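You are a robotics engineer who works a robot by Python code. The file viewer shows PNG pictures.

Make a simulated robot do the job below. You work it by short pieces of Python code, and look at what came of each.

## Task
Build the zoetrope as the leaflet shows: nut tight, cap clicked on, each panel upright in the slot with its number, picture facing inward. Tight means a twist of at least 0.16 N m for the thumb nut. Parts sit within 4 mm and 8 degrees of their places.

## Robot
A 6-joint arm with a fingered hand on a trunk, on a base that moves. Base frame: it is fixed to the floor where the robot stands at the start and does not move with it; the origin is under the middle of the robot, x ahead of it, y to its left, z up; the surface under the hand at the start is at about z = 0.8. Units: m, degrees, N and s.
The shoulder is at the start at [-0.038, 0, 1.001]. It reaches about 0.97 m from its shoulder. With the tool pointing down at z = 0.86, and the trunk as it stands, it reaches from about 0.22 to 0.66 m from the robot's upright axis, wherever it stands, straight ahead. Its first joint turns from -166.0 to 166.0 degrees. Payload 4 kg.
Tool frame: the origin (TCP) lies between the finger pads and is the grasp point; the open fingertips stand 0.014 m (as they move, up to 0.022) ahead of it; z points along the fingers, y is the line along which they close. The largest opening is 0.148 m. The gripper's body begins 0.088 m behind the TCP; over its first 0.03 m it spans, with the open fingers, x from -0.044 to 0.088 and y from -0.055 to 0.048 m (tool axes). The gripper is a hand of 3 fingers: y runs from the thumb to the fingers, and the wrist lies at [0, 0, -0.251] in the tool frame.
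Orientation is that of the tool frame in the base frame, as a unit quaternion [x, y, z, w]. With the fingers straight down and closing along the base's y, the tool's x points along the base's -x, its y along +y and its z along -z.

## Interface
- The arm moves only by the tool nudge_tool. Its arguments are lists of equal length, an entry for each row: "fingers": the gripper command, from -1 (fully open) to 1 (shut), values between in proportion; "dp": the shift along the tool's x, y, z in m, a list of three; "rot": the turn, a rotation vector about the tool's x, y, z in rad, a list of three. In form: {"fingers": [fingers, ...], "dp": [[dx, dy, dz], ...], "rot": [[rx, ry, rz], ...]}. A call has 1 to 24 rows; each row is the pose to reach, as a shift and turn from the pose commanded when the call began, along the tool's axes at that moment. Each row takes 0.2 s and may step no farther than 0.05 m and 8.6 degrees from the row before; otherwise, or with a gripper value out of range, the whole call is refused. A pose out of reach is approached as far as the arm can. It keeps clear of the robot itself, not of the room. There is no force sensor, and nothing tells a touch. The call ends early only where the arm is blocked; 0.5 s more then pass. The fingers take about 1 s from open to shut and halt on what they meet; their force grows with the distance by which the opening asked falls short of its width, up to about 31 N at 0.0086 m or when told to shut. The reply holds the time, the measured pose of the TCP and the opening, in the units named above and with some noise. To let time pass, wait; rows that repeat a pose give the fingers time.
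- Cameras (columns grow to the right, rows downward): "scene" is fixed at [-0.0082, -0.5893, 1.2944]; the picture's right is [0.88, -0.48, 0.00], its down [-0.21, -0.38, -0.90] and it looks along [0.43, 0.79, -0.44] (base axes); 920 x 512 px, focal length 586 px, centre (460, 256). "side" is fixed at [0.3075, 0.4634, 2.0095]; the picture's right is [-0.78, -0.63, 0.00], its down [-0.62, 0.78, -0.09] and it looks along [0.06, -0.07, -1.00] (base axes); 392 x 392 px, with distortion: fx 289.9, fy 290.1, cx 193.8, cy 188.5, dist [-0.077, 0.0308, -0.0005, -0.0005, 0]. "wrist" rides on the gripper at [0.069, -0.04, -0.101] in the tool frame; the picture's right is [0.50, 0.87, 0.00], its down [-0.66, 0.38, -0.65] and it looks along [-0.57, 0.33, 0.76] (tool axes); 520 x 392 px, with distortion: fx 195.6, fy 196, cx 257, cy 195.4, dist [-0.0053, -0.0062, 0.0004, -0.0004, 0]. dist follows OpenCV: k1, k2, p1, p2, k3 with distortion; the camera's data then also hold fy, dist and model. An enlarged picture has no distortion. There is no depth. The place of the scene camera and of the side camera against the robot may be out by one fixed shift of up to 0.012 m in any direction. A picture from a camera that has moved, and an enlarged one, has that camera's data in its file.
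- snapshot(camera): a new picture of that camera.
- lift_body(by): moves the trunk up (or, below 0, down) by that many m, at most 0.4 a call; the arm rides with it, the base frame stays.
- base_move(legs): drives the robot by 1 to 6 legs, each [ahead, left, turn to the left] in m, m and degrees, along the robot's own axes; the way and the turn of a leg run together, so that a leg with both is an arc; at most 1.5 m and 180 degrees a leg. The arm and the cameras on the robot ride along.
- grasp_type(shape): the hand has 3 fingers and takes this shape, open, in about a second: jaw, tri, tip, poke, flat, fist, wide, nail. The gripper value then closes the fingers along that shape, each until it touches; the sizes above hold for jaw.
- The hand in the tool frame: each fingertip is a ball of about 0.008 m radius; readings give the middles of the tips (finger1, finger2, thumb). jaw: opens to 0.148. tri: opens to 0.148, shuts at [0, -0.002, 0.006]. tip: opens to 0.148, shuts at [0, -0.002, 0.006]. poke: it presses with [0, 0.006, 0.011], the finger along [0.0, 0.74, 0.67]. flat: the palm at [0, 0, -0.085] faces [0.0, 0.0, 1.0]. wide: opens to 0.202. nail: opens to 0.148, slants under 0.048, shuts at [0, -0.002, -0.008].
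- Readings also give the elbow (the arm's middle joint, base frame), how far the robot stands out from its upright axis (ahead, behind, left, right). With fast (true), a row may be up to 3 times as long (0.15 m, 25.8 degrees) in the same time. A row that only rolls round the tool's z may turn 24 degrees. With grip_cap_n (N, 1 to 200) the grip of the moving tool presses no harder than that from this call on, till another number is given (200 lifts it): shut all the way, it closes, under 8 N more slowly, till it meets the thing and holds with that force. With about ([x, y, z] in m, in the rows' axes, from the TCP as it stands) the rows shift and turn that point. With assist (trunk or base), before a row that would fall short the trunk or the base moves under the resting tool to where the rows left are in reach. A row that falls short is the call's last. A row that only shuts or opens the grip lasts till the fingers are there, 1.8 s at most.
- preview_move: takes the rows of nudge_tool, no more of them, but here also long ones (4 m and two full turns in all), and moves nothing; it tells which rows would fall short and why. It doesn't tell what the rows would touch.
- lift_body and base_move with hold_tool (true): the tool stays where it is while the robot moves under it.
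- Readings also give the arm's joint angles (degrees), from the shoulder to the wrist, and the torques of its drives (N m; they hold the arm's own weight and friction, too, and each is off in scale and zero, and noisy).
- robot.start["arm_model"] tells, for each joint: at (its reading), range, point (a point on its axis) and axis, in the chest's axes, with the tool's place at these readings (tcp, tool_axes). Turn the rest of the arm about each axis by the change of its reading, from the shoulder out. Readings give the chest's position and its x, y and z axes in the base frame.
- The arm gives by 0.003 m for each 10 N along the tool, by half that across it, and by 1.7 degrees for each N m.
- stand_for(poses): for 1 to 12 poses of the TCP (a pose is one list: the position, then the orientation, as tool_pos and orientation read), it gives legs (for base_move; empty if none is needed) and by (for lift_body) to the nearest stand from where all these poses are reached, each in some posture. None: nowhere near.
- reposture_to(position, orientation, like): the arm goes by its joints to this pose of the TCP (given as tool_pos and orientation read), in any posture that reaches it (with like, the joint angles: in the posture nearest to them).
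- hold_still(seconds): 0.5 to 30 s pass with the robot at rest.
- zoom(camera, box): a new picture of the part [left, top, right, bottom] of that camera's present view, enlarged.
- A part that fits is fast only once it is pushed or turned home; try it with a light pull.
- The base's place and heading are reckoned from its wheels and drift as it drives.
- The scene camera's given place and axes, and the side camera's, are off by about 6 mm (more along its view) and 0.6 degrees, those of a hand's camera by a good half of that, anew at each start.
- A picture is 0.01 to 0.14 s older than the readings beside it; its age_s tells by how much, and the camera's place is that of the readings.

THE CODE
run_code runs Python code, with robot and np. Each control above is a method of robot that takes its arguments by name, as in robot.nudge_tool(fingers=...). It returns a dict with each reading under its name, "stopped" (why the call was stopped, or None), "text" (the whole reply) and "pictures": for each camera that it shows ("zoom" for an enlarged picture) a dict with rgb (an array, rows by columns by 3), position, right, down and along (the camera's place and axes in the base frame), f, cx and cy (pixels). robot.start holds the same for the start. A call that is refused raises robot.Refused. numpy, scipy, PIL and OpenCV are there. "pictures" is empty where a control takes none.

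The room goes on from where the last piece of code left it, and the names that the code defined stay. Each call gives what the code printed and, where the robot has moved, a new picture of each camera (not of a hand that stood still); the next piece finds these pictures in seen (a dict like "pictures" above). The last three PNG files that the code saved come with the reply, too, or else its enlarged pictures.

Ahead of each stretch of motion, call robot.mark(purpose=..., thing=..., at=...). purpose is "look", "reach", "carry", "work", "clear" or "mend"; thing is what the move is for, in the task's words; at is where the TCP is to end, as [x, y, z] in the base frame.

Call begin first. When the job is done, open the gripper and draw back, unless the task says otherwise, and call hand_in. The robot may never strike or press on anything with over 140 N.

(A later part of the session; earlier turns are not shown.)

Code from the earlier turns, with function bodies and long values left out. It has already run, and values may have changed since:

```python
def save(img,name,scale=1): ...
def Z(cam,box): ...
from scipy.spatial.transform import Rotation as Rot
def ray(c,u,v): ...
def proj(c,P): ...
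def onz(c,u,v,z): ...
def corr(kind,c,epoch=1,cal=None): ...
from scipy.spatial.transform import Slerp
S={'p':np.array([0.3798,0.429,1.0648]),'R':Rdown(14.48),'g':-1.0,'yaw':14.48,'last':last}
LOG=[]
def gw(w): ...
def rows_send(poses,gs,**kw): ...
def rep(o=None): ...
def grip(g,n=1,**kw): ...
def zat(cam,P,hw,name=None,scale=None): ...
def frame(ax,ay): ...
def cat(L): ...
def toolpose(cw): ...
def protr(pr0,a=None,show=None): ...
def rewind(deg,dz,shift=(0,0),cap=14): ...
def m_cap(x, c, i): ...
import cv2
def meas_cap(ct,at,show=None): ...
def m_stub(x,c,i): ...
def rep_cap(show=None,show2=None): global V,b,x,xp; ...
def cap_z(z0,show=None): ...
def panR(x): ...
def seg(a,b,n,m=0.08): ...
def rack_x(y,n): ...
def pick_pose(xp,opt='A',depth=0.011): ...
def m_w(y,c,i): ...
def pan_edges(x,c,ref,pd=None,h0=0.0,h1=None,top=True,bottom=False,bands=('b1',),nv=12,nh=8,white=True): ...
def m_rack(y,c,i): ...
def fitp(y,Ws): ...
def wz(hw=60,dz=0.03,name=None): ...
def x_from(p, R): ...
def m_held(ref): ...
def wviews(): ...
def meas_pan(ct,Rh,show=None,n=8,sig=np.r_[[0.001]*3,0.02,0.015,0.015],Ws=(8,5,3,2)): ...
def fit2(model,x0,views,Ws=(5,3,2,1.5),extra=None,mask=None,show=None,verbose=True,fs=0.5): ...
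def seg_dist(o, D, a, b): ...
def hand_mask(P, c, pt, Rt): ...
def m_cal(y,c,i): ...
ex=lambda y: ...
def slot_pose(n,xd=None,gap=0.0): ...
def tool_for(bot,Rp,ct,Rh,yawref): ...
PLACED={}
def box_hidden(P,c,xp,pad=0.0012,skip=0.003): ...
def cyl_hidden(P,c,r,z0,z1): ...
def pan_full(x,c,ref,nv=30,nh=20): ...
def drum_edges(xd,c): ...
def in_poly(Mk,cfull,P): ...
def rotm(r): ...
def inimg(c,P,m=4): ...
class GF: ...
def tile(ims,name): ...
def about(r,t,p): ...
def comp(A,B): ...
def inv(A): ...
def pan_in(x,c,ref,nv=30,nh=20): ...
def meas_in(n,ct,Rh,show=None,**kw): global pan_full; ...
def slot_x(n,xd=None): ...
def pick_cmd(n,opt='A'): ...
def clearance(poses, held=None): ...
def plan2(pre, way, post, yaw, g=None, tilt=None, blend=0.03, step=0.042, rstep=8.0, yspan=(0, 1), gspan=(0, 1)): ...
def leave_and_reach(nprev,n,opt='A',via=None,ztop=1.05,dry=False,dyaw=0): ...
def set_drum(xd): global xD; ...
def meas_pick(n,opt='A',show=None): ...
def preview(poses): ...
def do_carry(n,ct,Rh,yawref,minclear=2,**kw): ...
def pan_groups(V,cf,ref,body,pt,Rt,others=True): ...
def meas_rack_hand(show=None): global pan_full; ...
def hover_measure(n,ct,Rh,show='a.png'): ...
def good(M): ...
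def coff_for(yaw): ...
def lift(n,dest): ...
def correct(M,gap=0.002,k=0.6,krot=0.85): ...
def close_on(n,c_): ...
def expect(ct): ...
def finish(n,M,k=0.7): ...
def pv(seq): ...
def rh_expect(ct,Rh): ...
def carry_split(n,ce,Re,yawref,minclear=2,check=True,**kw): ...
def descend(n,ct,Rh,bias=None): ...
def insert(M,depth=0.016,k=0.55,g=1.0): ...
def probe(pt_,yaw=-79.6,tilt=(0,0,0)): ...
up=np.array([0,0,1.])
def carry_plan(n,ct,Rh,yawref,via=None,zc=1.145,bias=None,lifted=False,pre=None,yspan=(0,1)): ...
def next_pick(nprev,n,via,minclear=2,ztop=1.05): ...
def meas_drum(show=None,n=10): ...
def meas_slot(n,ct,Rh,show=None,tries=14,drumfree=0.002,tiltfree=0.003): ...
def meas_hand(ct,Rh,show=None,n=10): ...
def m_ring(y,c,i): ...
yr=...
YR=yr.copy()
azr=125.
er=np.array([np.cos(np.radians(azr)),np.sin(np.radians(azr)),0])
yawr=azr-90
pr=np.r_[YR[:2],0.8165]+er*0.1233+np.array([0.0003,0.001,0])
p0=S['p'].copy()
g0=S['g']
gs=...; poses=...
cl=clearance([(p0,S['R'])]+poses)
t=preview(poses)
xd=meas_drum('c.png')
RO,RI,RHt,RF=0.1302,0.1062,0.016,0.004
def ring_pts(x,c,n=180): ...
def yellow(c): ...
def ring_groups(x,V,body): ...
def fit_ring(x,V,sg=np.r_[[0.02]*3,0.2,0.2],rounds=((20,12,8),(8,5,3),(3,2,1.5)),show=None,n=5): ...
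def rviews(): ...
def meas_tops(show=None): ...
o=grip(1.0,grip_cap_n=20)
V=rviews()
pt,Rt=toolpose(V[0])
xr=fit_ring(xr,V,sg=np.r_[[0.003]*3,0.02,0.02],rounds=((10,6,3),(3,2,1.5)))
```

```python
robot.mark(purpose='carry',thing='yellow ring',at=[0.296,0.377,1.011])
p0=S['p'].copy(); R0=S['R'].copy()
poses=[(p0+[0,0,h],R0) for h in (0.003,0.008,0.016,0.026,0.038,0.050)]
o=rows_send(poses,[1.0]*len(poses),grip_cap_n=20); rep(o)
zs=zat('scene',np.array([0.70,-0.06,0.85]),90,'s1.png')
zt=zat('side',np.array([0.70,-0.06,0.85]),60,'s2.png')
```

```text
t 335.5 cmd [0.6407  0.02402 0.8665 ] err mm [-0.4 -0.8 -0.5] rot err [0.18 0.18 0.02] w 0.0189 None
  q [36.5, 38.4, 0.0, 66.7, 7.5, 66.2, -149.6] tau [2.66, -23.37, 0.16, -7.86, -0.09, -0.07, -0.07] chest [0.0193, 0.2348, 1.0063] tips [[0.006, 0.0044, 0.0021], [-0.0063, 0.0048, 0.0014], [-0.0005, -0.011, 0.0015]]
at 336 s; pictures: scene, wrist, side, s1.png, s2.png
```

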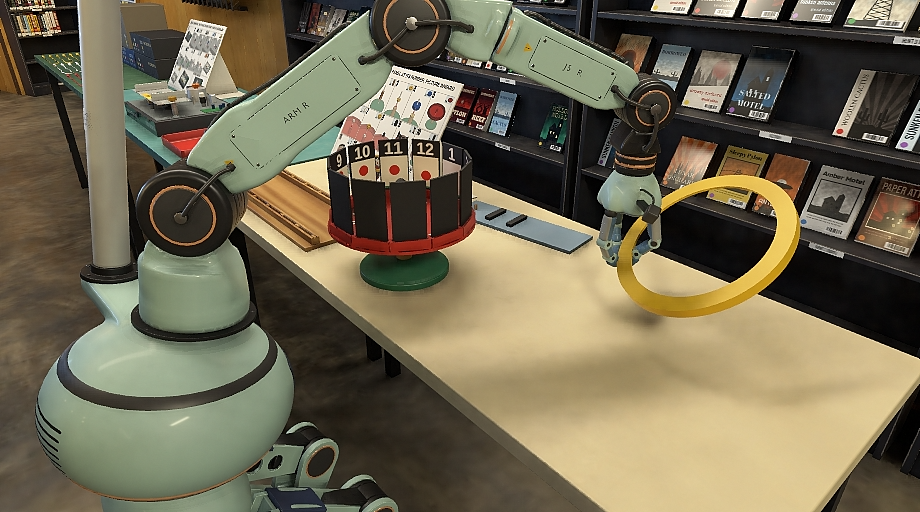

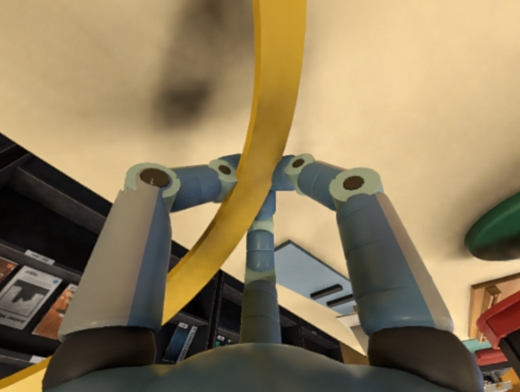

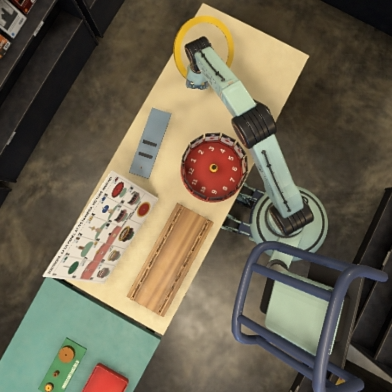

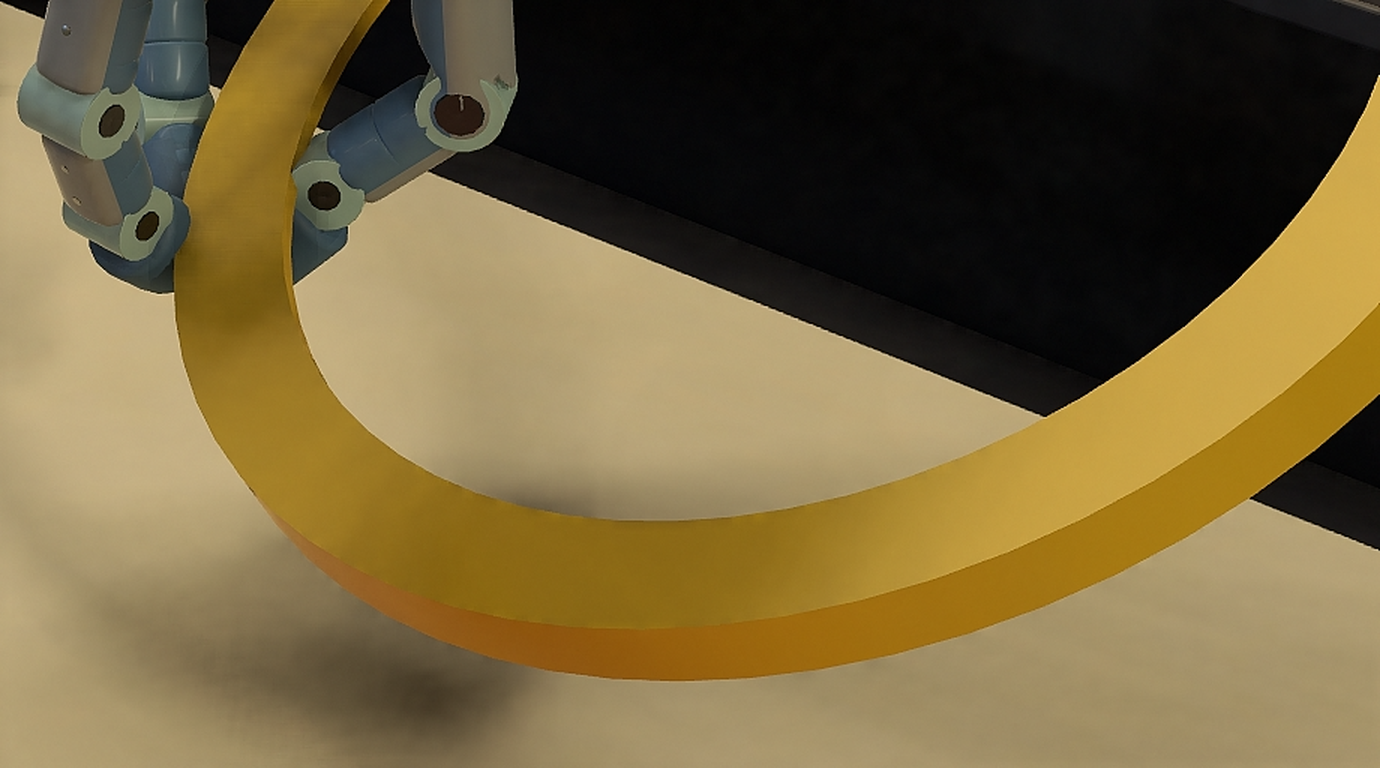

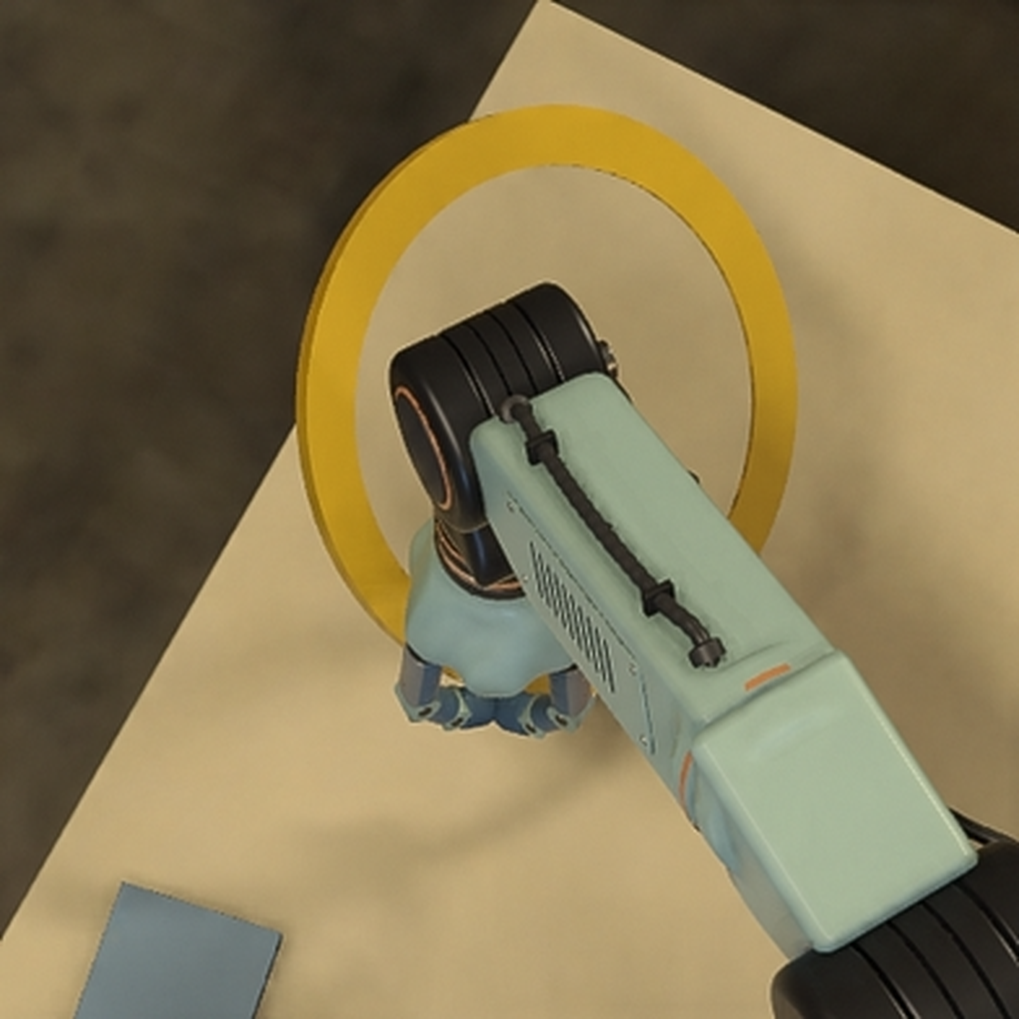

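```python
a=zat('scene',np.array([0.70,-0.03,0.92]),130,'s1.png')
b=Z('wrist',[180,110,350,238]); save(b['rgb'],'s2.png',2.4)
c=zat('scene',np.array([0.64,0.024,0.875]),45,'s3.png')
```

```text
at 336 s; pictures: s1.png, s2.png, s3.png
```

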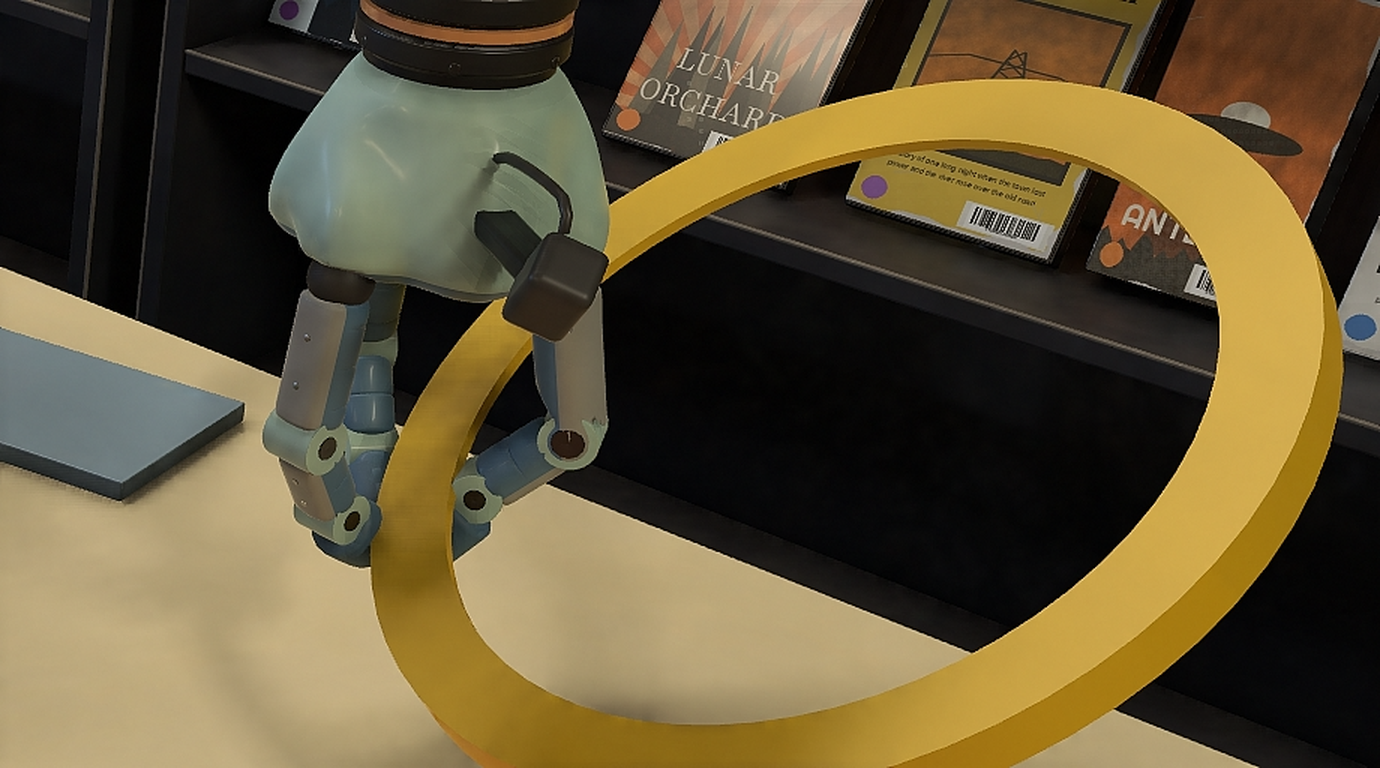

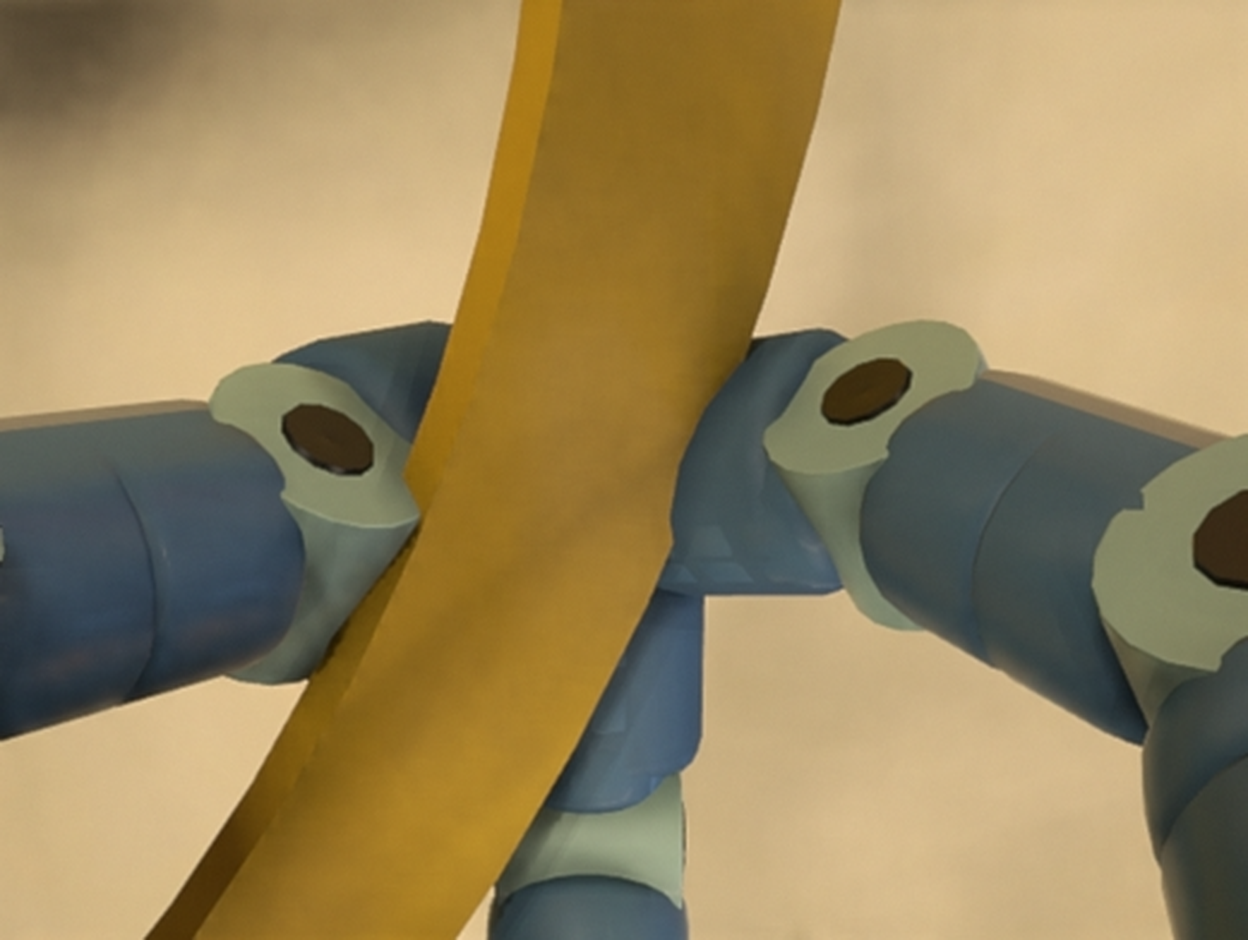

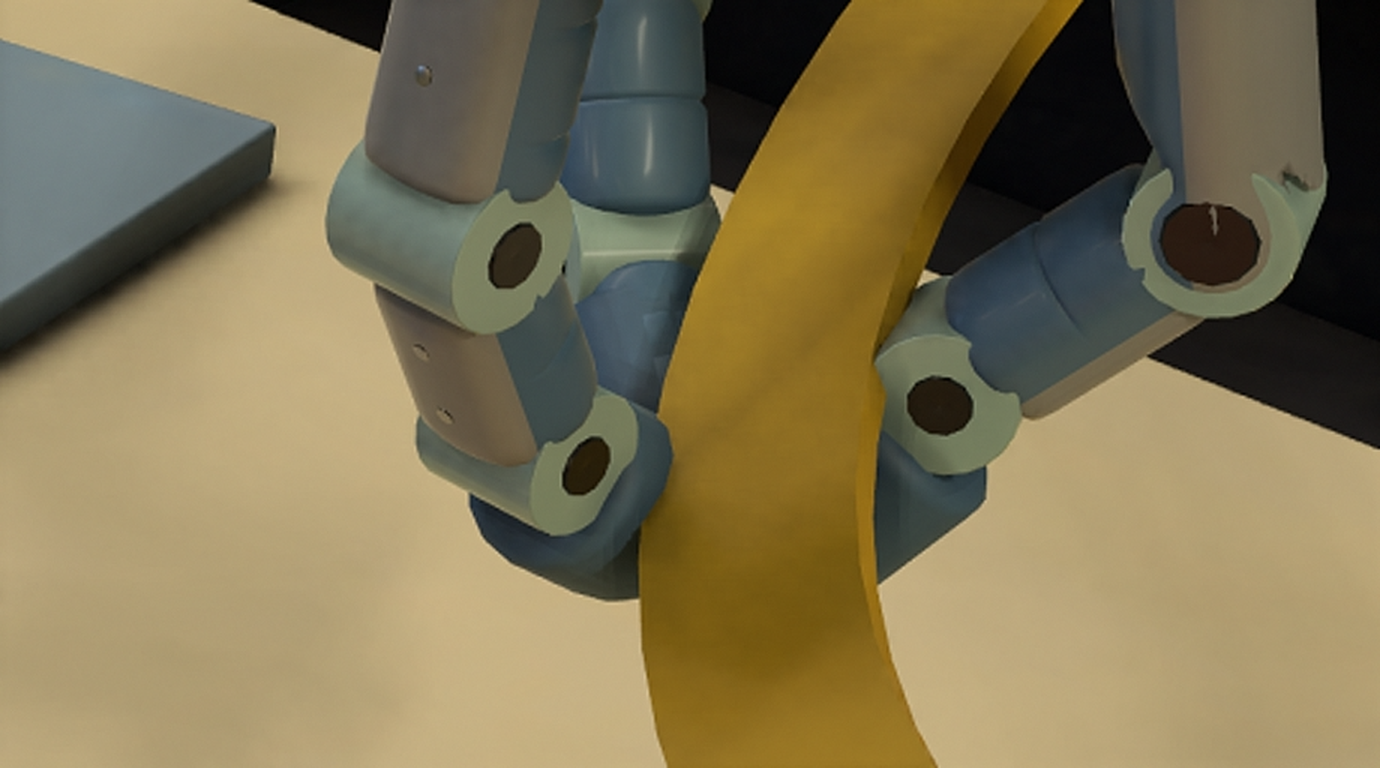

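```python
cs=corr('scene',zat('scene',np.array([0.70,-0.05,0.91]),150)); ct=corr('side',zat('side',np.array([0.70,-0.06,0.92]),50)); cw=corr('wrist',robot.snapshot(camera='wrist')['pictures']['wrist'])
import cv2
from scipy.optimize import least_squares
from scipy.ndimage import distance_transform_edt, map_coordinates
tile([cs['rgb'],np.dstack([yellow(cs).astype(np.uint8)*255]*3)],'s1.png')
```

```text
at 336 s; pictures: s1.png
```

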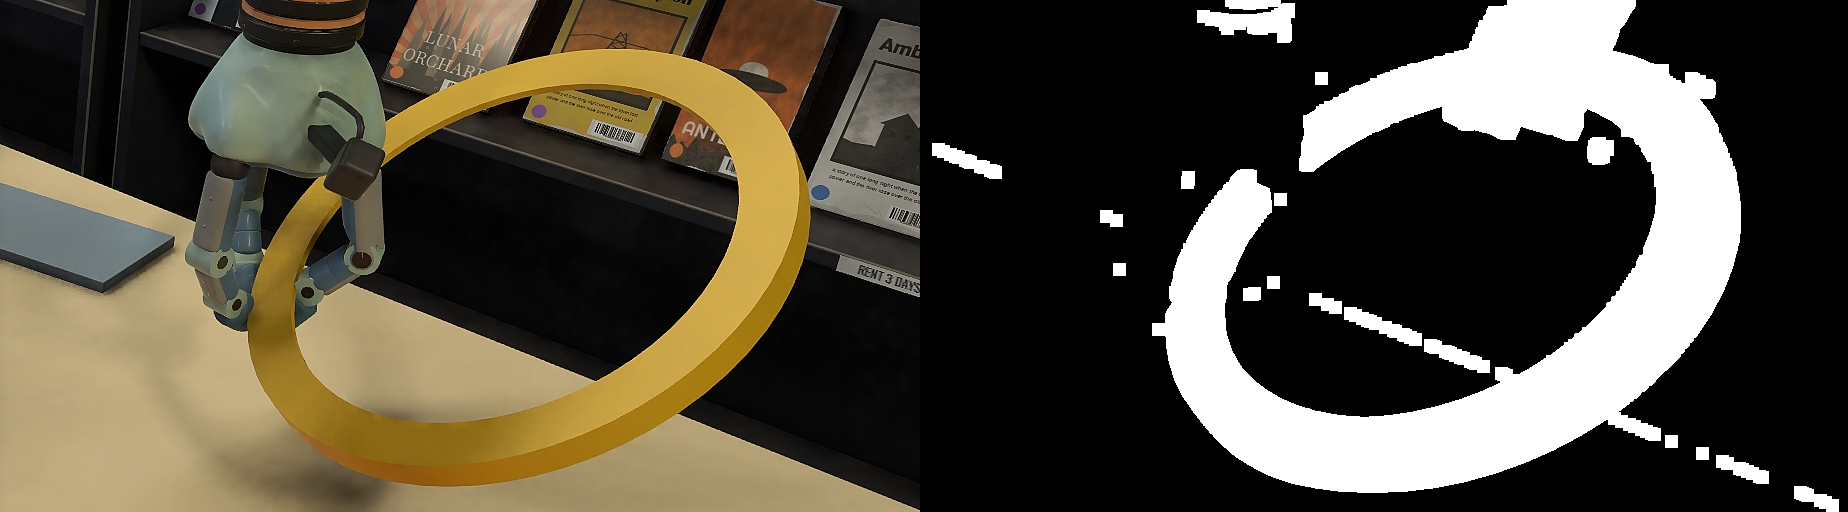

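```python
po=np.array([(248,340),(285,420),(450,465),(620,425),(760,300),(799,195),(750,85),(620,49),(480,82),(300,210)],float)
pi_=np.array([(293,320),(330,390),(440,423),(600,380),(715,280),(739,190),(700,110),(610,83)],float)
def circ(x,r,n=720):
    R=frame(x[3],x[4]); a=np.linspace(0,2*np.pi,n,endpoint=False); return x[:3]+np.c_[np.cos(a),np.sin(a),0*a]*r@R.T
def res(x):
    out=[]
    for pts,r in ((po,RO),(pi_,RI)):
        U=proj(cs,circ(x,r,3000)); out+=list(np.linalg.norm(pts[:,None]-U[None],axis=2).min(1))
    out.append(np.linalg.norm(circ(x,RO-0.01)-S['p'],axis=1).min()*300)
    return np.array(out)
best=None
for tx in (-0.6,0,0.6):
    for ty in (-0.6,0,0.6):
        r=least_squares(res,[0.70,-0.05,0.93,tx,ty],diff_step=1e-3,x_scale=[.01,.01,.01,.1,.1])
        if best is None or r.cost<best.cost: best=r
print(best.cost,best.x,np.degrees(best.x[3:]))
xh=best.x.copy()
V=[cs,ct,cw]
xh=fit_ring(xh,V,show='s1.png')
n=frame(xh[3],xh[4])[:,2]; print('normal',n,'tilt',np.degrees(np.arccos(n[2])))
pt,Rt=toolpose(cw); print('tool',pt,'ring c in tool',Rt.T@(xh[:3]-pt),'n in tool',Rt.T@n)
print('lowest',circ(xh,RO)[:,2].min()-0.016*n[2], circ(xh,RO)[circ(xh,RO)[:,2].argmin()])
```

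```text
66.1186481647229 [ 0.68381 -0.08478  0.93361 -0.18522 -0.64447] [-10.61231 -36.92557]
ring n 847/996 med 0.20 inl 0.92 score 703 [ 0.68614 -0.08128  0.93297] tilt [ -9.39 -36.68]
normal [-0.59459  0.15228  0.78948] tilt 37.86329532660264
tool [0.64159 0.02566 0.86605] ring c in tool [ 0.02499 -0.1128  -0.06746] n in tool [ 0.39815  0.47009 -0.78771]
lowest 0.8404273233231013 [ 0.58664 -0.05548  0.85306]
at 336 s; pictures: none, as the robot has not moved
```

View /tmp/s1.png

```text
The path /tmp/s1.png does not exist. Please provide a valid path.
```

```python
cs2=corr('scene',zat('scene',np.array([0.70,-0.05,0.91]),150)); ct2=corr('side',zat('side',np.array([0.70,-0.06,0.92]),50))
xh2=fit_ring(xh,[cs2,ct2]+rviews(),show='s2.png')
print(xh2-xh)
```

```text
ring n 826/973 med 0.19 inl 0.94 score 694 [ 0.68619 -0.08127  0.93295] tilt [ -9.42 -36.7 ]
[ 0.00005  0.00002 -0.00002 -0.00044 -0.0004 ]
at 336 s; pictures: none, as the robot has not moved
```

```python
def ov(c,x,sc=1):
    im=c['rgb'].copy(); P,T=ring_pts(x,c); ok=inimg(c,P)
    for u,v in np.atleast_2d(proj(c,P[ok])): cv2.circle(im,(int(round(u)),int(round(v))),1,(255,0,255),-1)
    return im
save(ov(cs2,xh2),'o1.png',1.3); save(ov(ct2,xh2),'o2.png',2)
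```

```text
at 336 s; pictures: o1.png, o2.png
```

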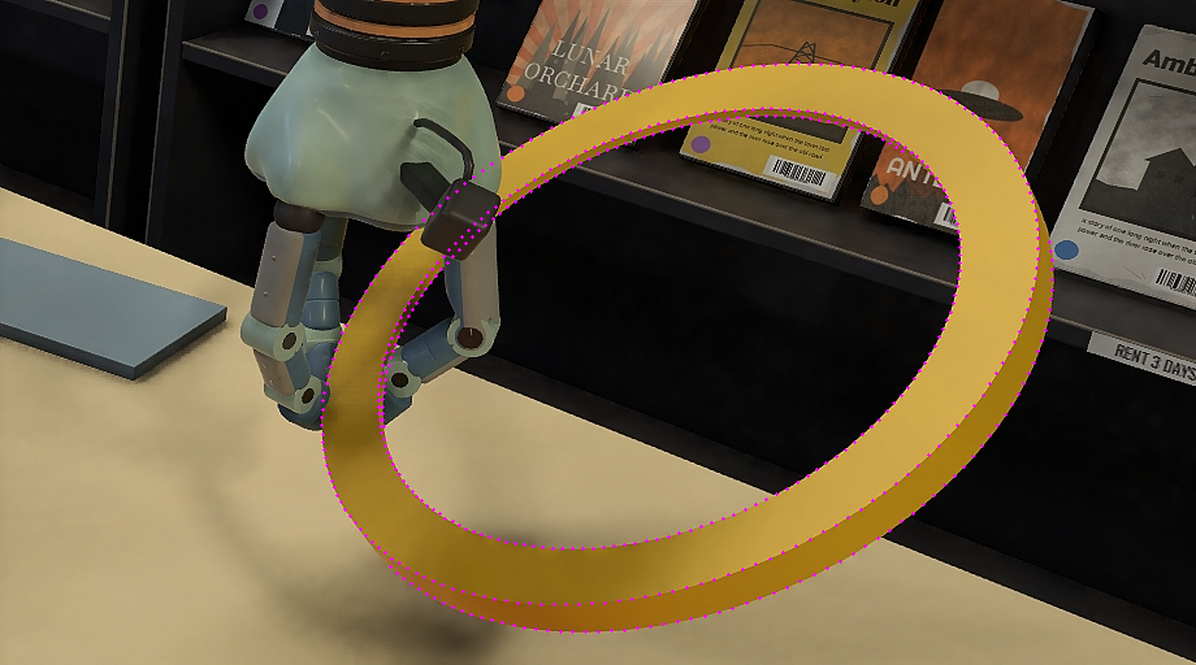

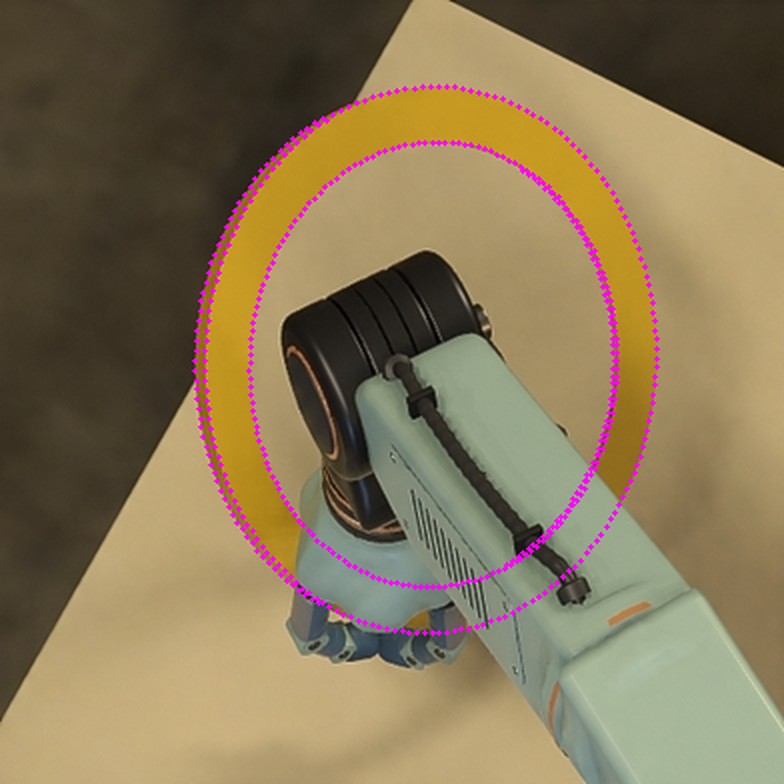

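```python
c0=corr('side',robot.snapshot(camera='side')['pictures']['side'])
zt=corr('side',Z('side',[130,0,330,200])); save(zt['rgb'],'o1.png',2.5)
for uv in [(205,3),(309,55),(163,335),(55,278)]: print(uv,onz(c0,*uv,0.799))
am=robot.start['arm_model']; print({k:(v if k!='joints' else None) for k,v in am.items()} if isinstance(am,dict) else am)
print(am)
pt,Rt=toolpose(cw); nt=Rt.T@frame(xh2[3],xh2[4])[:,2]; ct_=Rt.T@(xh2[:3]-pt)
for t in S['last']['fingertips']:
    d=np.array(t)-ct_; h=d@nt; print('tip h,r',h,np.sqrt(d@d-h*h))
# how the tips move with the opening, from the log
seen_={}
for p,R,o,pics in LOG:
    if o.get('shape')=='jaw': seen_[round(o['width'],3)]=o['fingertips']
for w in sorted(seen_): print(w,seen_[w])
```

```text
(205, 3) [ 0.88613 -0.34277  0.799  ]
(309, 55) [ 0.3554  -0.43687  0.799  ]
(163, 335) [0.10843 0.92164 0.799  ]
(55, 278) [0.6067  1.02839 0.799  ]
{'at': [-18.15, -10.66, 0.0, 105.83, -3.65, 74.11, -71.17], 'range': [[-164.0, 164.0], [-84.0, 118.0], [0.0, 0.0], [2.0, 147.0], [-164.0, 164.0], [-115.0, 115.0], [-172.0, 172.0]], 'point': [[0.03, 0.0, -0.1675], [0.03, 0.0, 0.0], [0.0103, -0.0065, 0.1104], [-0.0003, -0.0099, 0.375], [0.1076, 0.0254, 0.4029], [0.33, 0.0984, 0.3817], [0.3437, 0.0984, 0.3131]], 'axis': [[0.0, 0.0, -1.0], [-0.3116, 0.9502, 0.0], [0.0, 0.0, 0.0], [-0.3116, 0.9502, 0.0], [0.9464, 0.3103, -0.0901], [-0.3164, 0.9465, -0.0634], [0.196, -0.0001, -0.9806]], 'slides': [False, False, False, False, False, False, False], 'tcp': [0.3792, 0.0983, 0.1359], 'tool_axes': [[-0.9806, 0.0, -0.196], [0.0, 1.0, -0.0001], [0.196, -0.0001, -0.9806]]}
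{'at': [-18.15, -10.66, 0.0, 105.83, -3.65, 74.11, -71.17], 'range': [[-164.0, 164.0], [-84.0, 118.0], [0.0, 0.0], [2.0, 147.0], [-164.0, 164.0], [-115.0, 115.0], [-172.0, 172.0]], 'point': [[0.03, 0.0, -0.1675], [0.03, 0.0, 0.0], [0.0103, -0.0065, 0.1104], [-0.0003, -0.0099, 0.375], [0.1076, 0.0254, 0.4029], [0.33, 0.0984, 0.3817], [0.3437, 0.0984, 0.3131]], 'axis': [[0.0, 0.0, -1.0], [-0.3116, 0.9502, 0.0], [0.0, 0.0, 0.0], [-0.3116, 0.9502, 0.0], [0.9464, 0.3103, -0.0901], [-0.3164, 0.9465, -0.0634], [0.196, -0.0001, -0.9806]], 'slides': [False, False, False, False, False, False, False], 'tcp': [0.3792, 0.0983, 0.1359], 'tool_axes': [[-0.9806, 0.0, -0.196], [0.0, 1.0, -0.0001], [0.196, -0.0001, -0.9806]]}
tip h,r -0.007131300291761913 0.13741236017623934
tip h,r -0.011289417871230733 0.13935522433081887
tip h,r -0.01649399888564511 0.12447197231077467
0.002 [[0.006, 0.0035, 0.0056], [-0.006, 0.0029, 0.0047], [-0.0001, -0.0114, 0.0064]]
0.003 [[0.0063, 0.0036, 0.0042], [-0.0055, 0.0042, 0.0052], [-0.0002, -0.0112, 0.0063]]
0.004 [[0.0092, 0.005, 0.006], [-0.0064, 0.0046, 0.0068], [0.0002, -0.0125, 0.0064]]
0.005 [[0.0057, 0.0023, 0.0052], [-0.0058, 0.0027, 0.004], [-0.0003, -0.0113, 0.0054]]
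0.006 [[0.0057, 0.0023, 0.0052], [-0.0058, 0.0027, 0.004], [-0.0003, -0.0113, 0.0054]]
0.015 [[0.013, 0.0081, 0.0046], [-0.0161, 0.0098, 0.0058], [0.0001, -0.0142, 0.0056]]
0.016 [[0.013, 0.0081, 0.0046], [-0.0165, 0.0084, 0.0052], [0.0001, -0.0142, 0.0056]]
0.019 [[0.006, 0.0044, 0.0021], [-0.0063, 0.0048, 0.0014], [-0.0005, -0.011, 0.0015]]
0.022 [[0.0156, 0.0088, 0.0054], [-0.0171, 0.0101, 0.0051], [0.0004, -0.0182, 0.0061]]
0.023 [[0.0143, 0.0046, 0.0035], [-0.0076, 0.0187, 0.0034], [0.0008, -0.0197, 0.0055]]
0.025 [[0.0172, 0.0087, 0.0044], [-0.018, 0.0098, 0.0062], [0.0006, -0.0193, 0.0045]]
0.026 [[0.0169, 0.0104, 0.005], [-0.0163, 0.0097, 0.0053], [0.0002, -0.0177, 0.0052]]
0.027 [[0.0195, 0.0096, 0.0063], [-0.018, 0.0103, 0.006], [0.0, -0.0227, 0.0063]]
0.028 [[0.0175, 0.0111, 0.005], [-0.0192, 0.0109, 0.0063], [-0.0005, -0.0223, 0.0058]]
0.029 [[0.0178, 0.0112, 0.0061], [-0.0184, 0.0114, 0.0041], [-0.0001, -0.022, 0.0049]]
0.03 [[0.0182, 0.0107, 0.0061], [-0.0191, 0.0101, 0.0052], [0.0001, -0.023, 0.006]]
0.031 [[0.0133, 0.0106, 0.0034], [-0.0132, 0.0116, 0.0023], [0.0001, -0.0225, 0.0058]]
0.033 [[0.0211, 0.0122, 0.0056], [-0.0206, 0.0134, 0.0063], [0.0, -0.0249, 0.006]]
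0.034 [[0.0206, 0.0123, 0.0062], [-0.0217, 0.0122, 0.0055], [0.0, -0.0247, 0.0056]]
0.035 [[0.0216, 0.0118, 0.0061], [-0.0215, 0.0125, 0.0061], [0.0001, -0.0251, 0.0057]]
0.036 [[0.0232, 0.0131, 0.0061], [-0.0234, 0.0139, 0.0063], [0.0007, -0.0268, 0.0069]]
0.037 [[0.022, 0.0123, 0.0065], [-0.0221, 0.0131, 0.0058], [-0.0002, -0.0297, 0.0058]]
0.041 [[0.0248, 0.0136, 0.0064], [-0.025, 0.0136, 0.0065], [0.0006, -0.0273, 0.0063]]
0.042 [[0.0254, 0.014, 0.0047], [-0.0262, 0.0153, 0.0063], [-0.0001, -0.0291, 0.0056]]
0.043 [[0.0254, 0.014, 0.0047], [-0.0252, 0.0138, 0.006], [-0.0001, -0.0291, 0.0056]]
0.044 [[0.0264, 0.0147, 0.0057], [-0.026, 0.0154, 0.0064], [-0.0002, -0.0299, 0.0056]]
0.046 [[0.0277, 0.0154, 0.006], [-0.0262, 0.0157, 0.0053], [0.0, -0.03, 0.0057]]
0.048 [[0.0244, 0.0139, 0.0049], [-0.0244, 0.0138, 0.0048], [0.0005, -0.0327, 0.0043]]
0.049 [[0.0298, 0.0158, 0.0058], [-0.0276, 0.0167, 0.0054], [0.0007, -0.0296, 0.0062]]
0.05 [[0.0298, 0.0168, 0.0058], [-0.029, 0.0175, 0.0055], [0.0011, -0.0335, 0.0055]]
0.053 [[0.0303, 0.0178, 0.0058], [-0.03, 0.0168, 0.0062], [0.0005, -0.0361, 0.0051]]
0.055 [[0.0322, 0.0173, 0.0062], [-0.0311, 0.0182, 0.0057], [0.0006, -0.0349, 0.0059]]
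0.062 [[0.0341, 0.0191, 0.0062], [-0.0341, 0.019, 0.0056], [0.0005, -0.039, 0.0057]]
0.067 [[0.0351, 0.0198, 0.0049], [-0.0353, 0.0199, 0.0048], [0.0002, -0.0406, 0.0062]]
0.075 [[0.0397, 0.0229, 0.0055], [-0.0389, 0.0224, 0.0062], [0.0005, -0.0458, 0.0058]]
0.078 [[0.0412, 0.0247, 0.0059], [-0.0402, 0.0229, 0.0058], [-0.0002, -0.0471, 0.0064]]
at 336 s; pictures: o1.png
```

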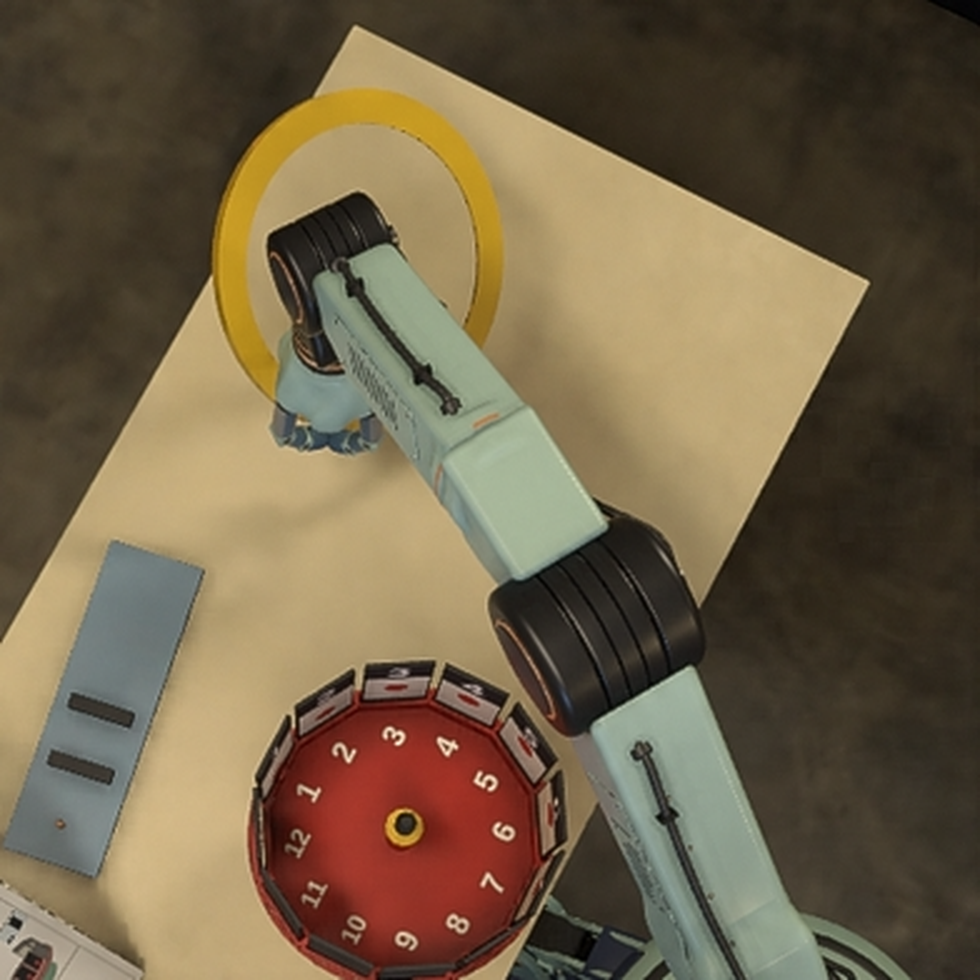

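```python
def tri2(c1,uv1,c2,uv2):
    o1,d1=ray(c1,*uv1); o2,d2=ray(c2,*uv2); t=np.linalg.lstsq(np.c_[d1,-d2],o2-o1,rcond=None)[0]; a_,b_=o1+d1*t[0],o2+d2*t[1]; return (a_+b_)/2,np.linalg.norm(a_-b_)
csz=corr('scene',c); cwz=corr('wrist',b)
for nm,u1,u2 in (('thumb distal',(940/1.5,405/1.5),(328/2.4,438/2.4)),('f1 distal',(586/1.5,465/1.5),(866/2.4,391/2.4))):
    P,e=tri2(csz,u1,cwz,u2); q=Rt.T@(P-pt); d=q-ct_; h=d@nt; print(nm,q,e,'h,r',h,np.sqrt(d@d-h*h))
Rc=S['R'].copy(); pc=S['p'].copy()
nw=frame(xh2[3],xh2[4])[:,2]
ax=np.cross(nw,[0,0,1]); ang=np.arcsin(np.linalg.norm(ax)); ax/=np.linalg.norm(ax)
Rlev=Rot.from_rotvec(ax*ang).as_matrix()@Rc
off=Rlev@ct_; print('centre from TCP',off,'tool z',Rlev[:,2])
u=np.r_[off[:2],0]; u/=np.linalg.norm(u)      # toward the far side
Rset=Rot.from_rotvec(np.cross([0,0,1],u)*np.radians(2.5)).as_matrix()@Rlev
print('far side dz',(Rset@ct_)[2]-off[2])
THUMB=np.array(S['last']['fingertips'][2])
cen=np.array([0.585,-0.045]); off=Rset@ct_
pset=np.r_[cen-off[:2],0.799+0.008+0.022-(Rset@THUMB)[2]]; print(pset,'wrist',pset+Rset@[0,0,-0.251])
sl=Slerp([0,1],Rot.from_matrix([Rc,Rset])); N=9
sm=lambda t:t*t*(3-2*t)*0.5+t*0.5
posesA=[(pc+(pset-pc)*sm(t),sl(sm(t)).as_matrix()) for t in np.linspace(0,1,N+1)[1:]]
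def ring_low(p,R):
    n=R@nt; cc=p+R@ct_; return cc[2]-0.016*n[2]-RO*np.sqrt(1-n[2]**2)-0.799
print([round(ring_low(*q),3) for q in posesA])
print(preview(posesA))
```

```text
thumb distal [ 0.00918 -0.02617 -0.01528] 0.0016828985585863833 h,r -0.006561969271177238 0.10213833921988794
f1 distal [ 0.02787  0.00551 -0.00996] 0.0012597737177415115 h,r 0.011599566498516302 0.13106187583160067
centre from TCP [ 0.07022 -0.11338  0.01058] tool z [-0.5949   0.15267 -0.78917]
far side dz -0.005827101536905652
[0.51461 0.06866 0.8359 ] wrist [0.66842 0.02308 1.02894]
[np.float64(0.041), np.float64(0.039), np.float64(0.037), np.float64(0.036), np.float64(0.034), np.float64(0.032), np.float64(0.031), np.float64(0.029), np.float64(0.021)]
every row is in reach
fingertips at the last pose, as now bent (base frame): [[0.507, 0.068, 0.84], [0.516, 0.075, 0.835], [0.517, 0.06, 0.829]]
at 336 s; pictures: scene, wrist, side
```

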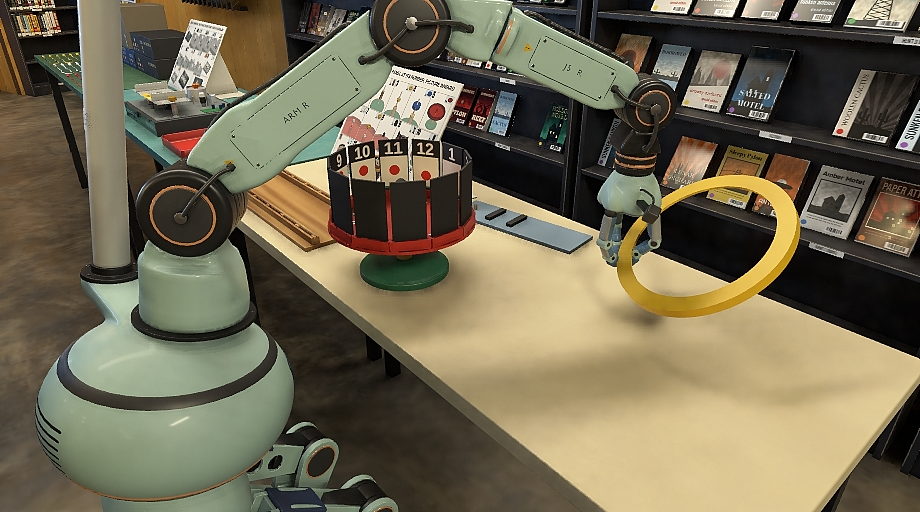

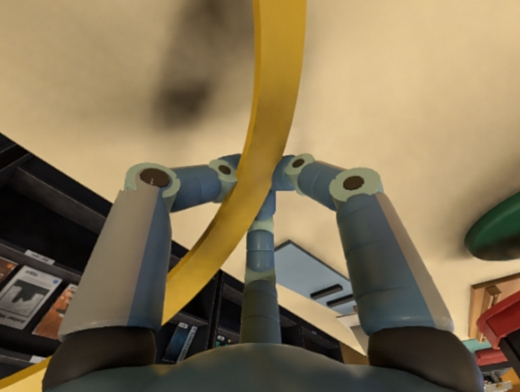

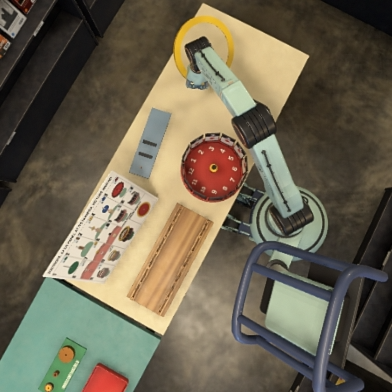

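```python
robot.mark(purpose='mend',thing='yellow ring',at=[0.515,0.069,0.822])
o=rows_send(posesA,[1.0]*len(posesA)); rep(o)
def ring_guess():
    cw=corr('wrist',robot.snapshot(camera='wrist')['pictures']['wrist']); p,R=toolpose(cw); n=R@nt
    a=np.cross([0,0,1],n); s=np.linalg.norm(a); return np.r_[p+R@ct_,(a/max(s,1e-9)*np.arcsin(s))[:2]],cw
xg,cw=ring_guess(); print(xg)
cs=corr('scene',zat('scene',xg[:3],150)); ct=corr('side',zat('side',xg[:3],50))
xh=fit_ring(xg,[cs,ct,cw]); pt,Rt=toolpose(cw)
print('in tool',Rt.T@(xh[:3]-pt),Rt.T@frame(xh[3],xh[4])[:,2],'was',ct_,nt)
save(ov(cs,xh),'o1.png',1.4)
zat('scene',S['p']+[0.02,-0.02,0.01],60,'o2.png')
```

```text
t 337.7 cmd [0.51461 0.06866 0.8359 ] err mm [-0.   0.2  1.3] rot err [ 0.15 -0.03 -0.13] w 0.0193 None
  q [34.9, 48.8, 0.0, 61.3, 3.0, 100.4, -148.3] tau [2.83, -24.2, 0.09, -6.78, -0.12, 0.79, 0.03] chest [0.0192, 0.2348, 1.0063] tips [[0.0075, 0.0039, 0.0017], [-0.0063, 0.0048, 0.0014], [-0.0005, -0.011, 0.0015]]
[ 0.5838  -0.04394  0.84233  0.03599  0.01974]
ring n 811/948 med 0.16 inl 0.97 score 722 [ 0.58955 -0.04305  0.83952] tilt [ 4.45 -1.02]
in tool [ 0.0194  -0.1159  -0.06862] [ 0.44867  0.45307 -0.77033] was [ 0.02494 -0.11282 -0.06743] [ 0.39817  0.47059 -0.78741]
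at 338 s; pictures: scene, wrist, side, o1.png, o2.png
```

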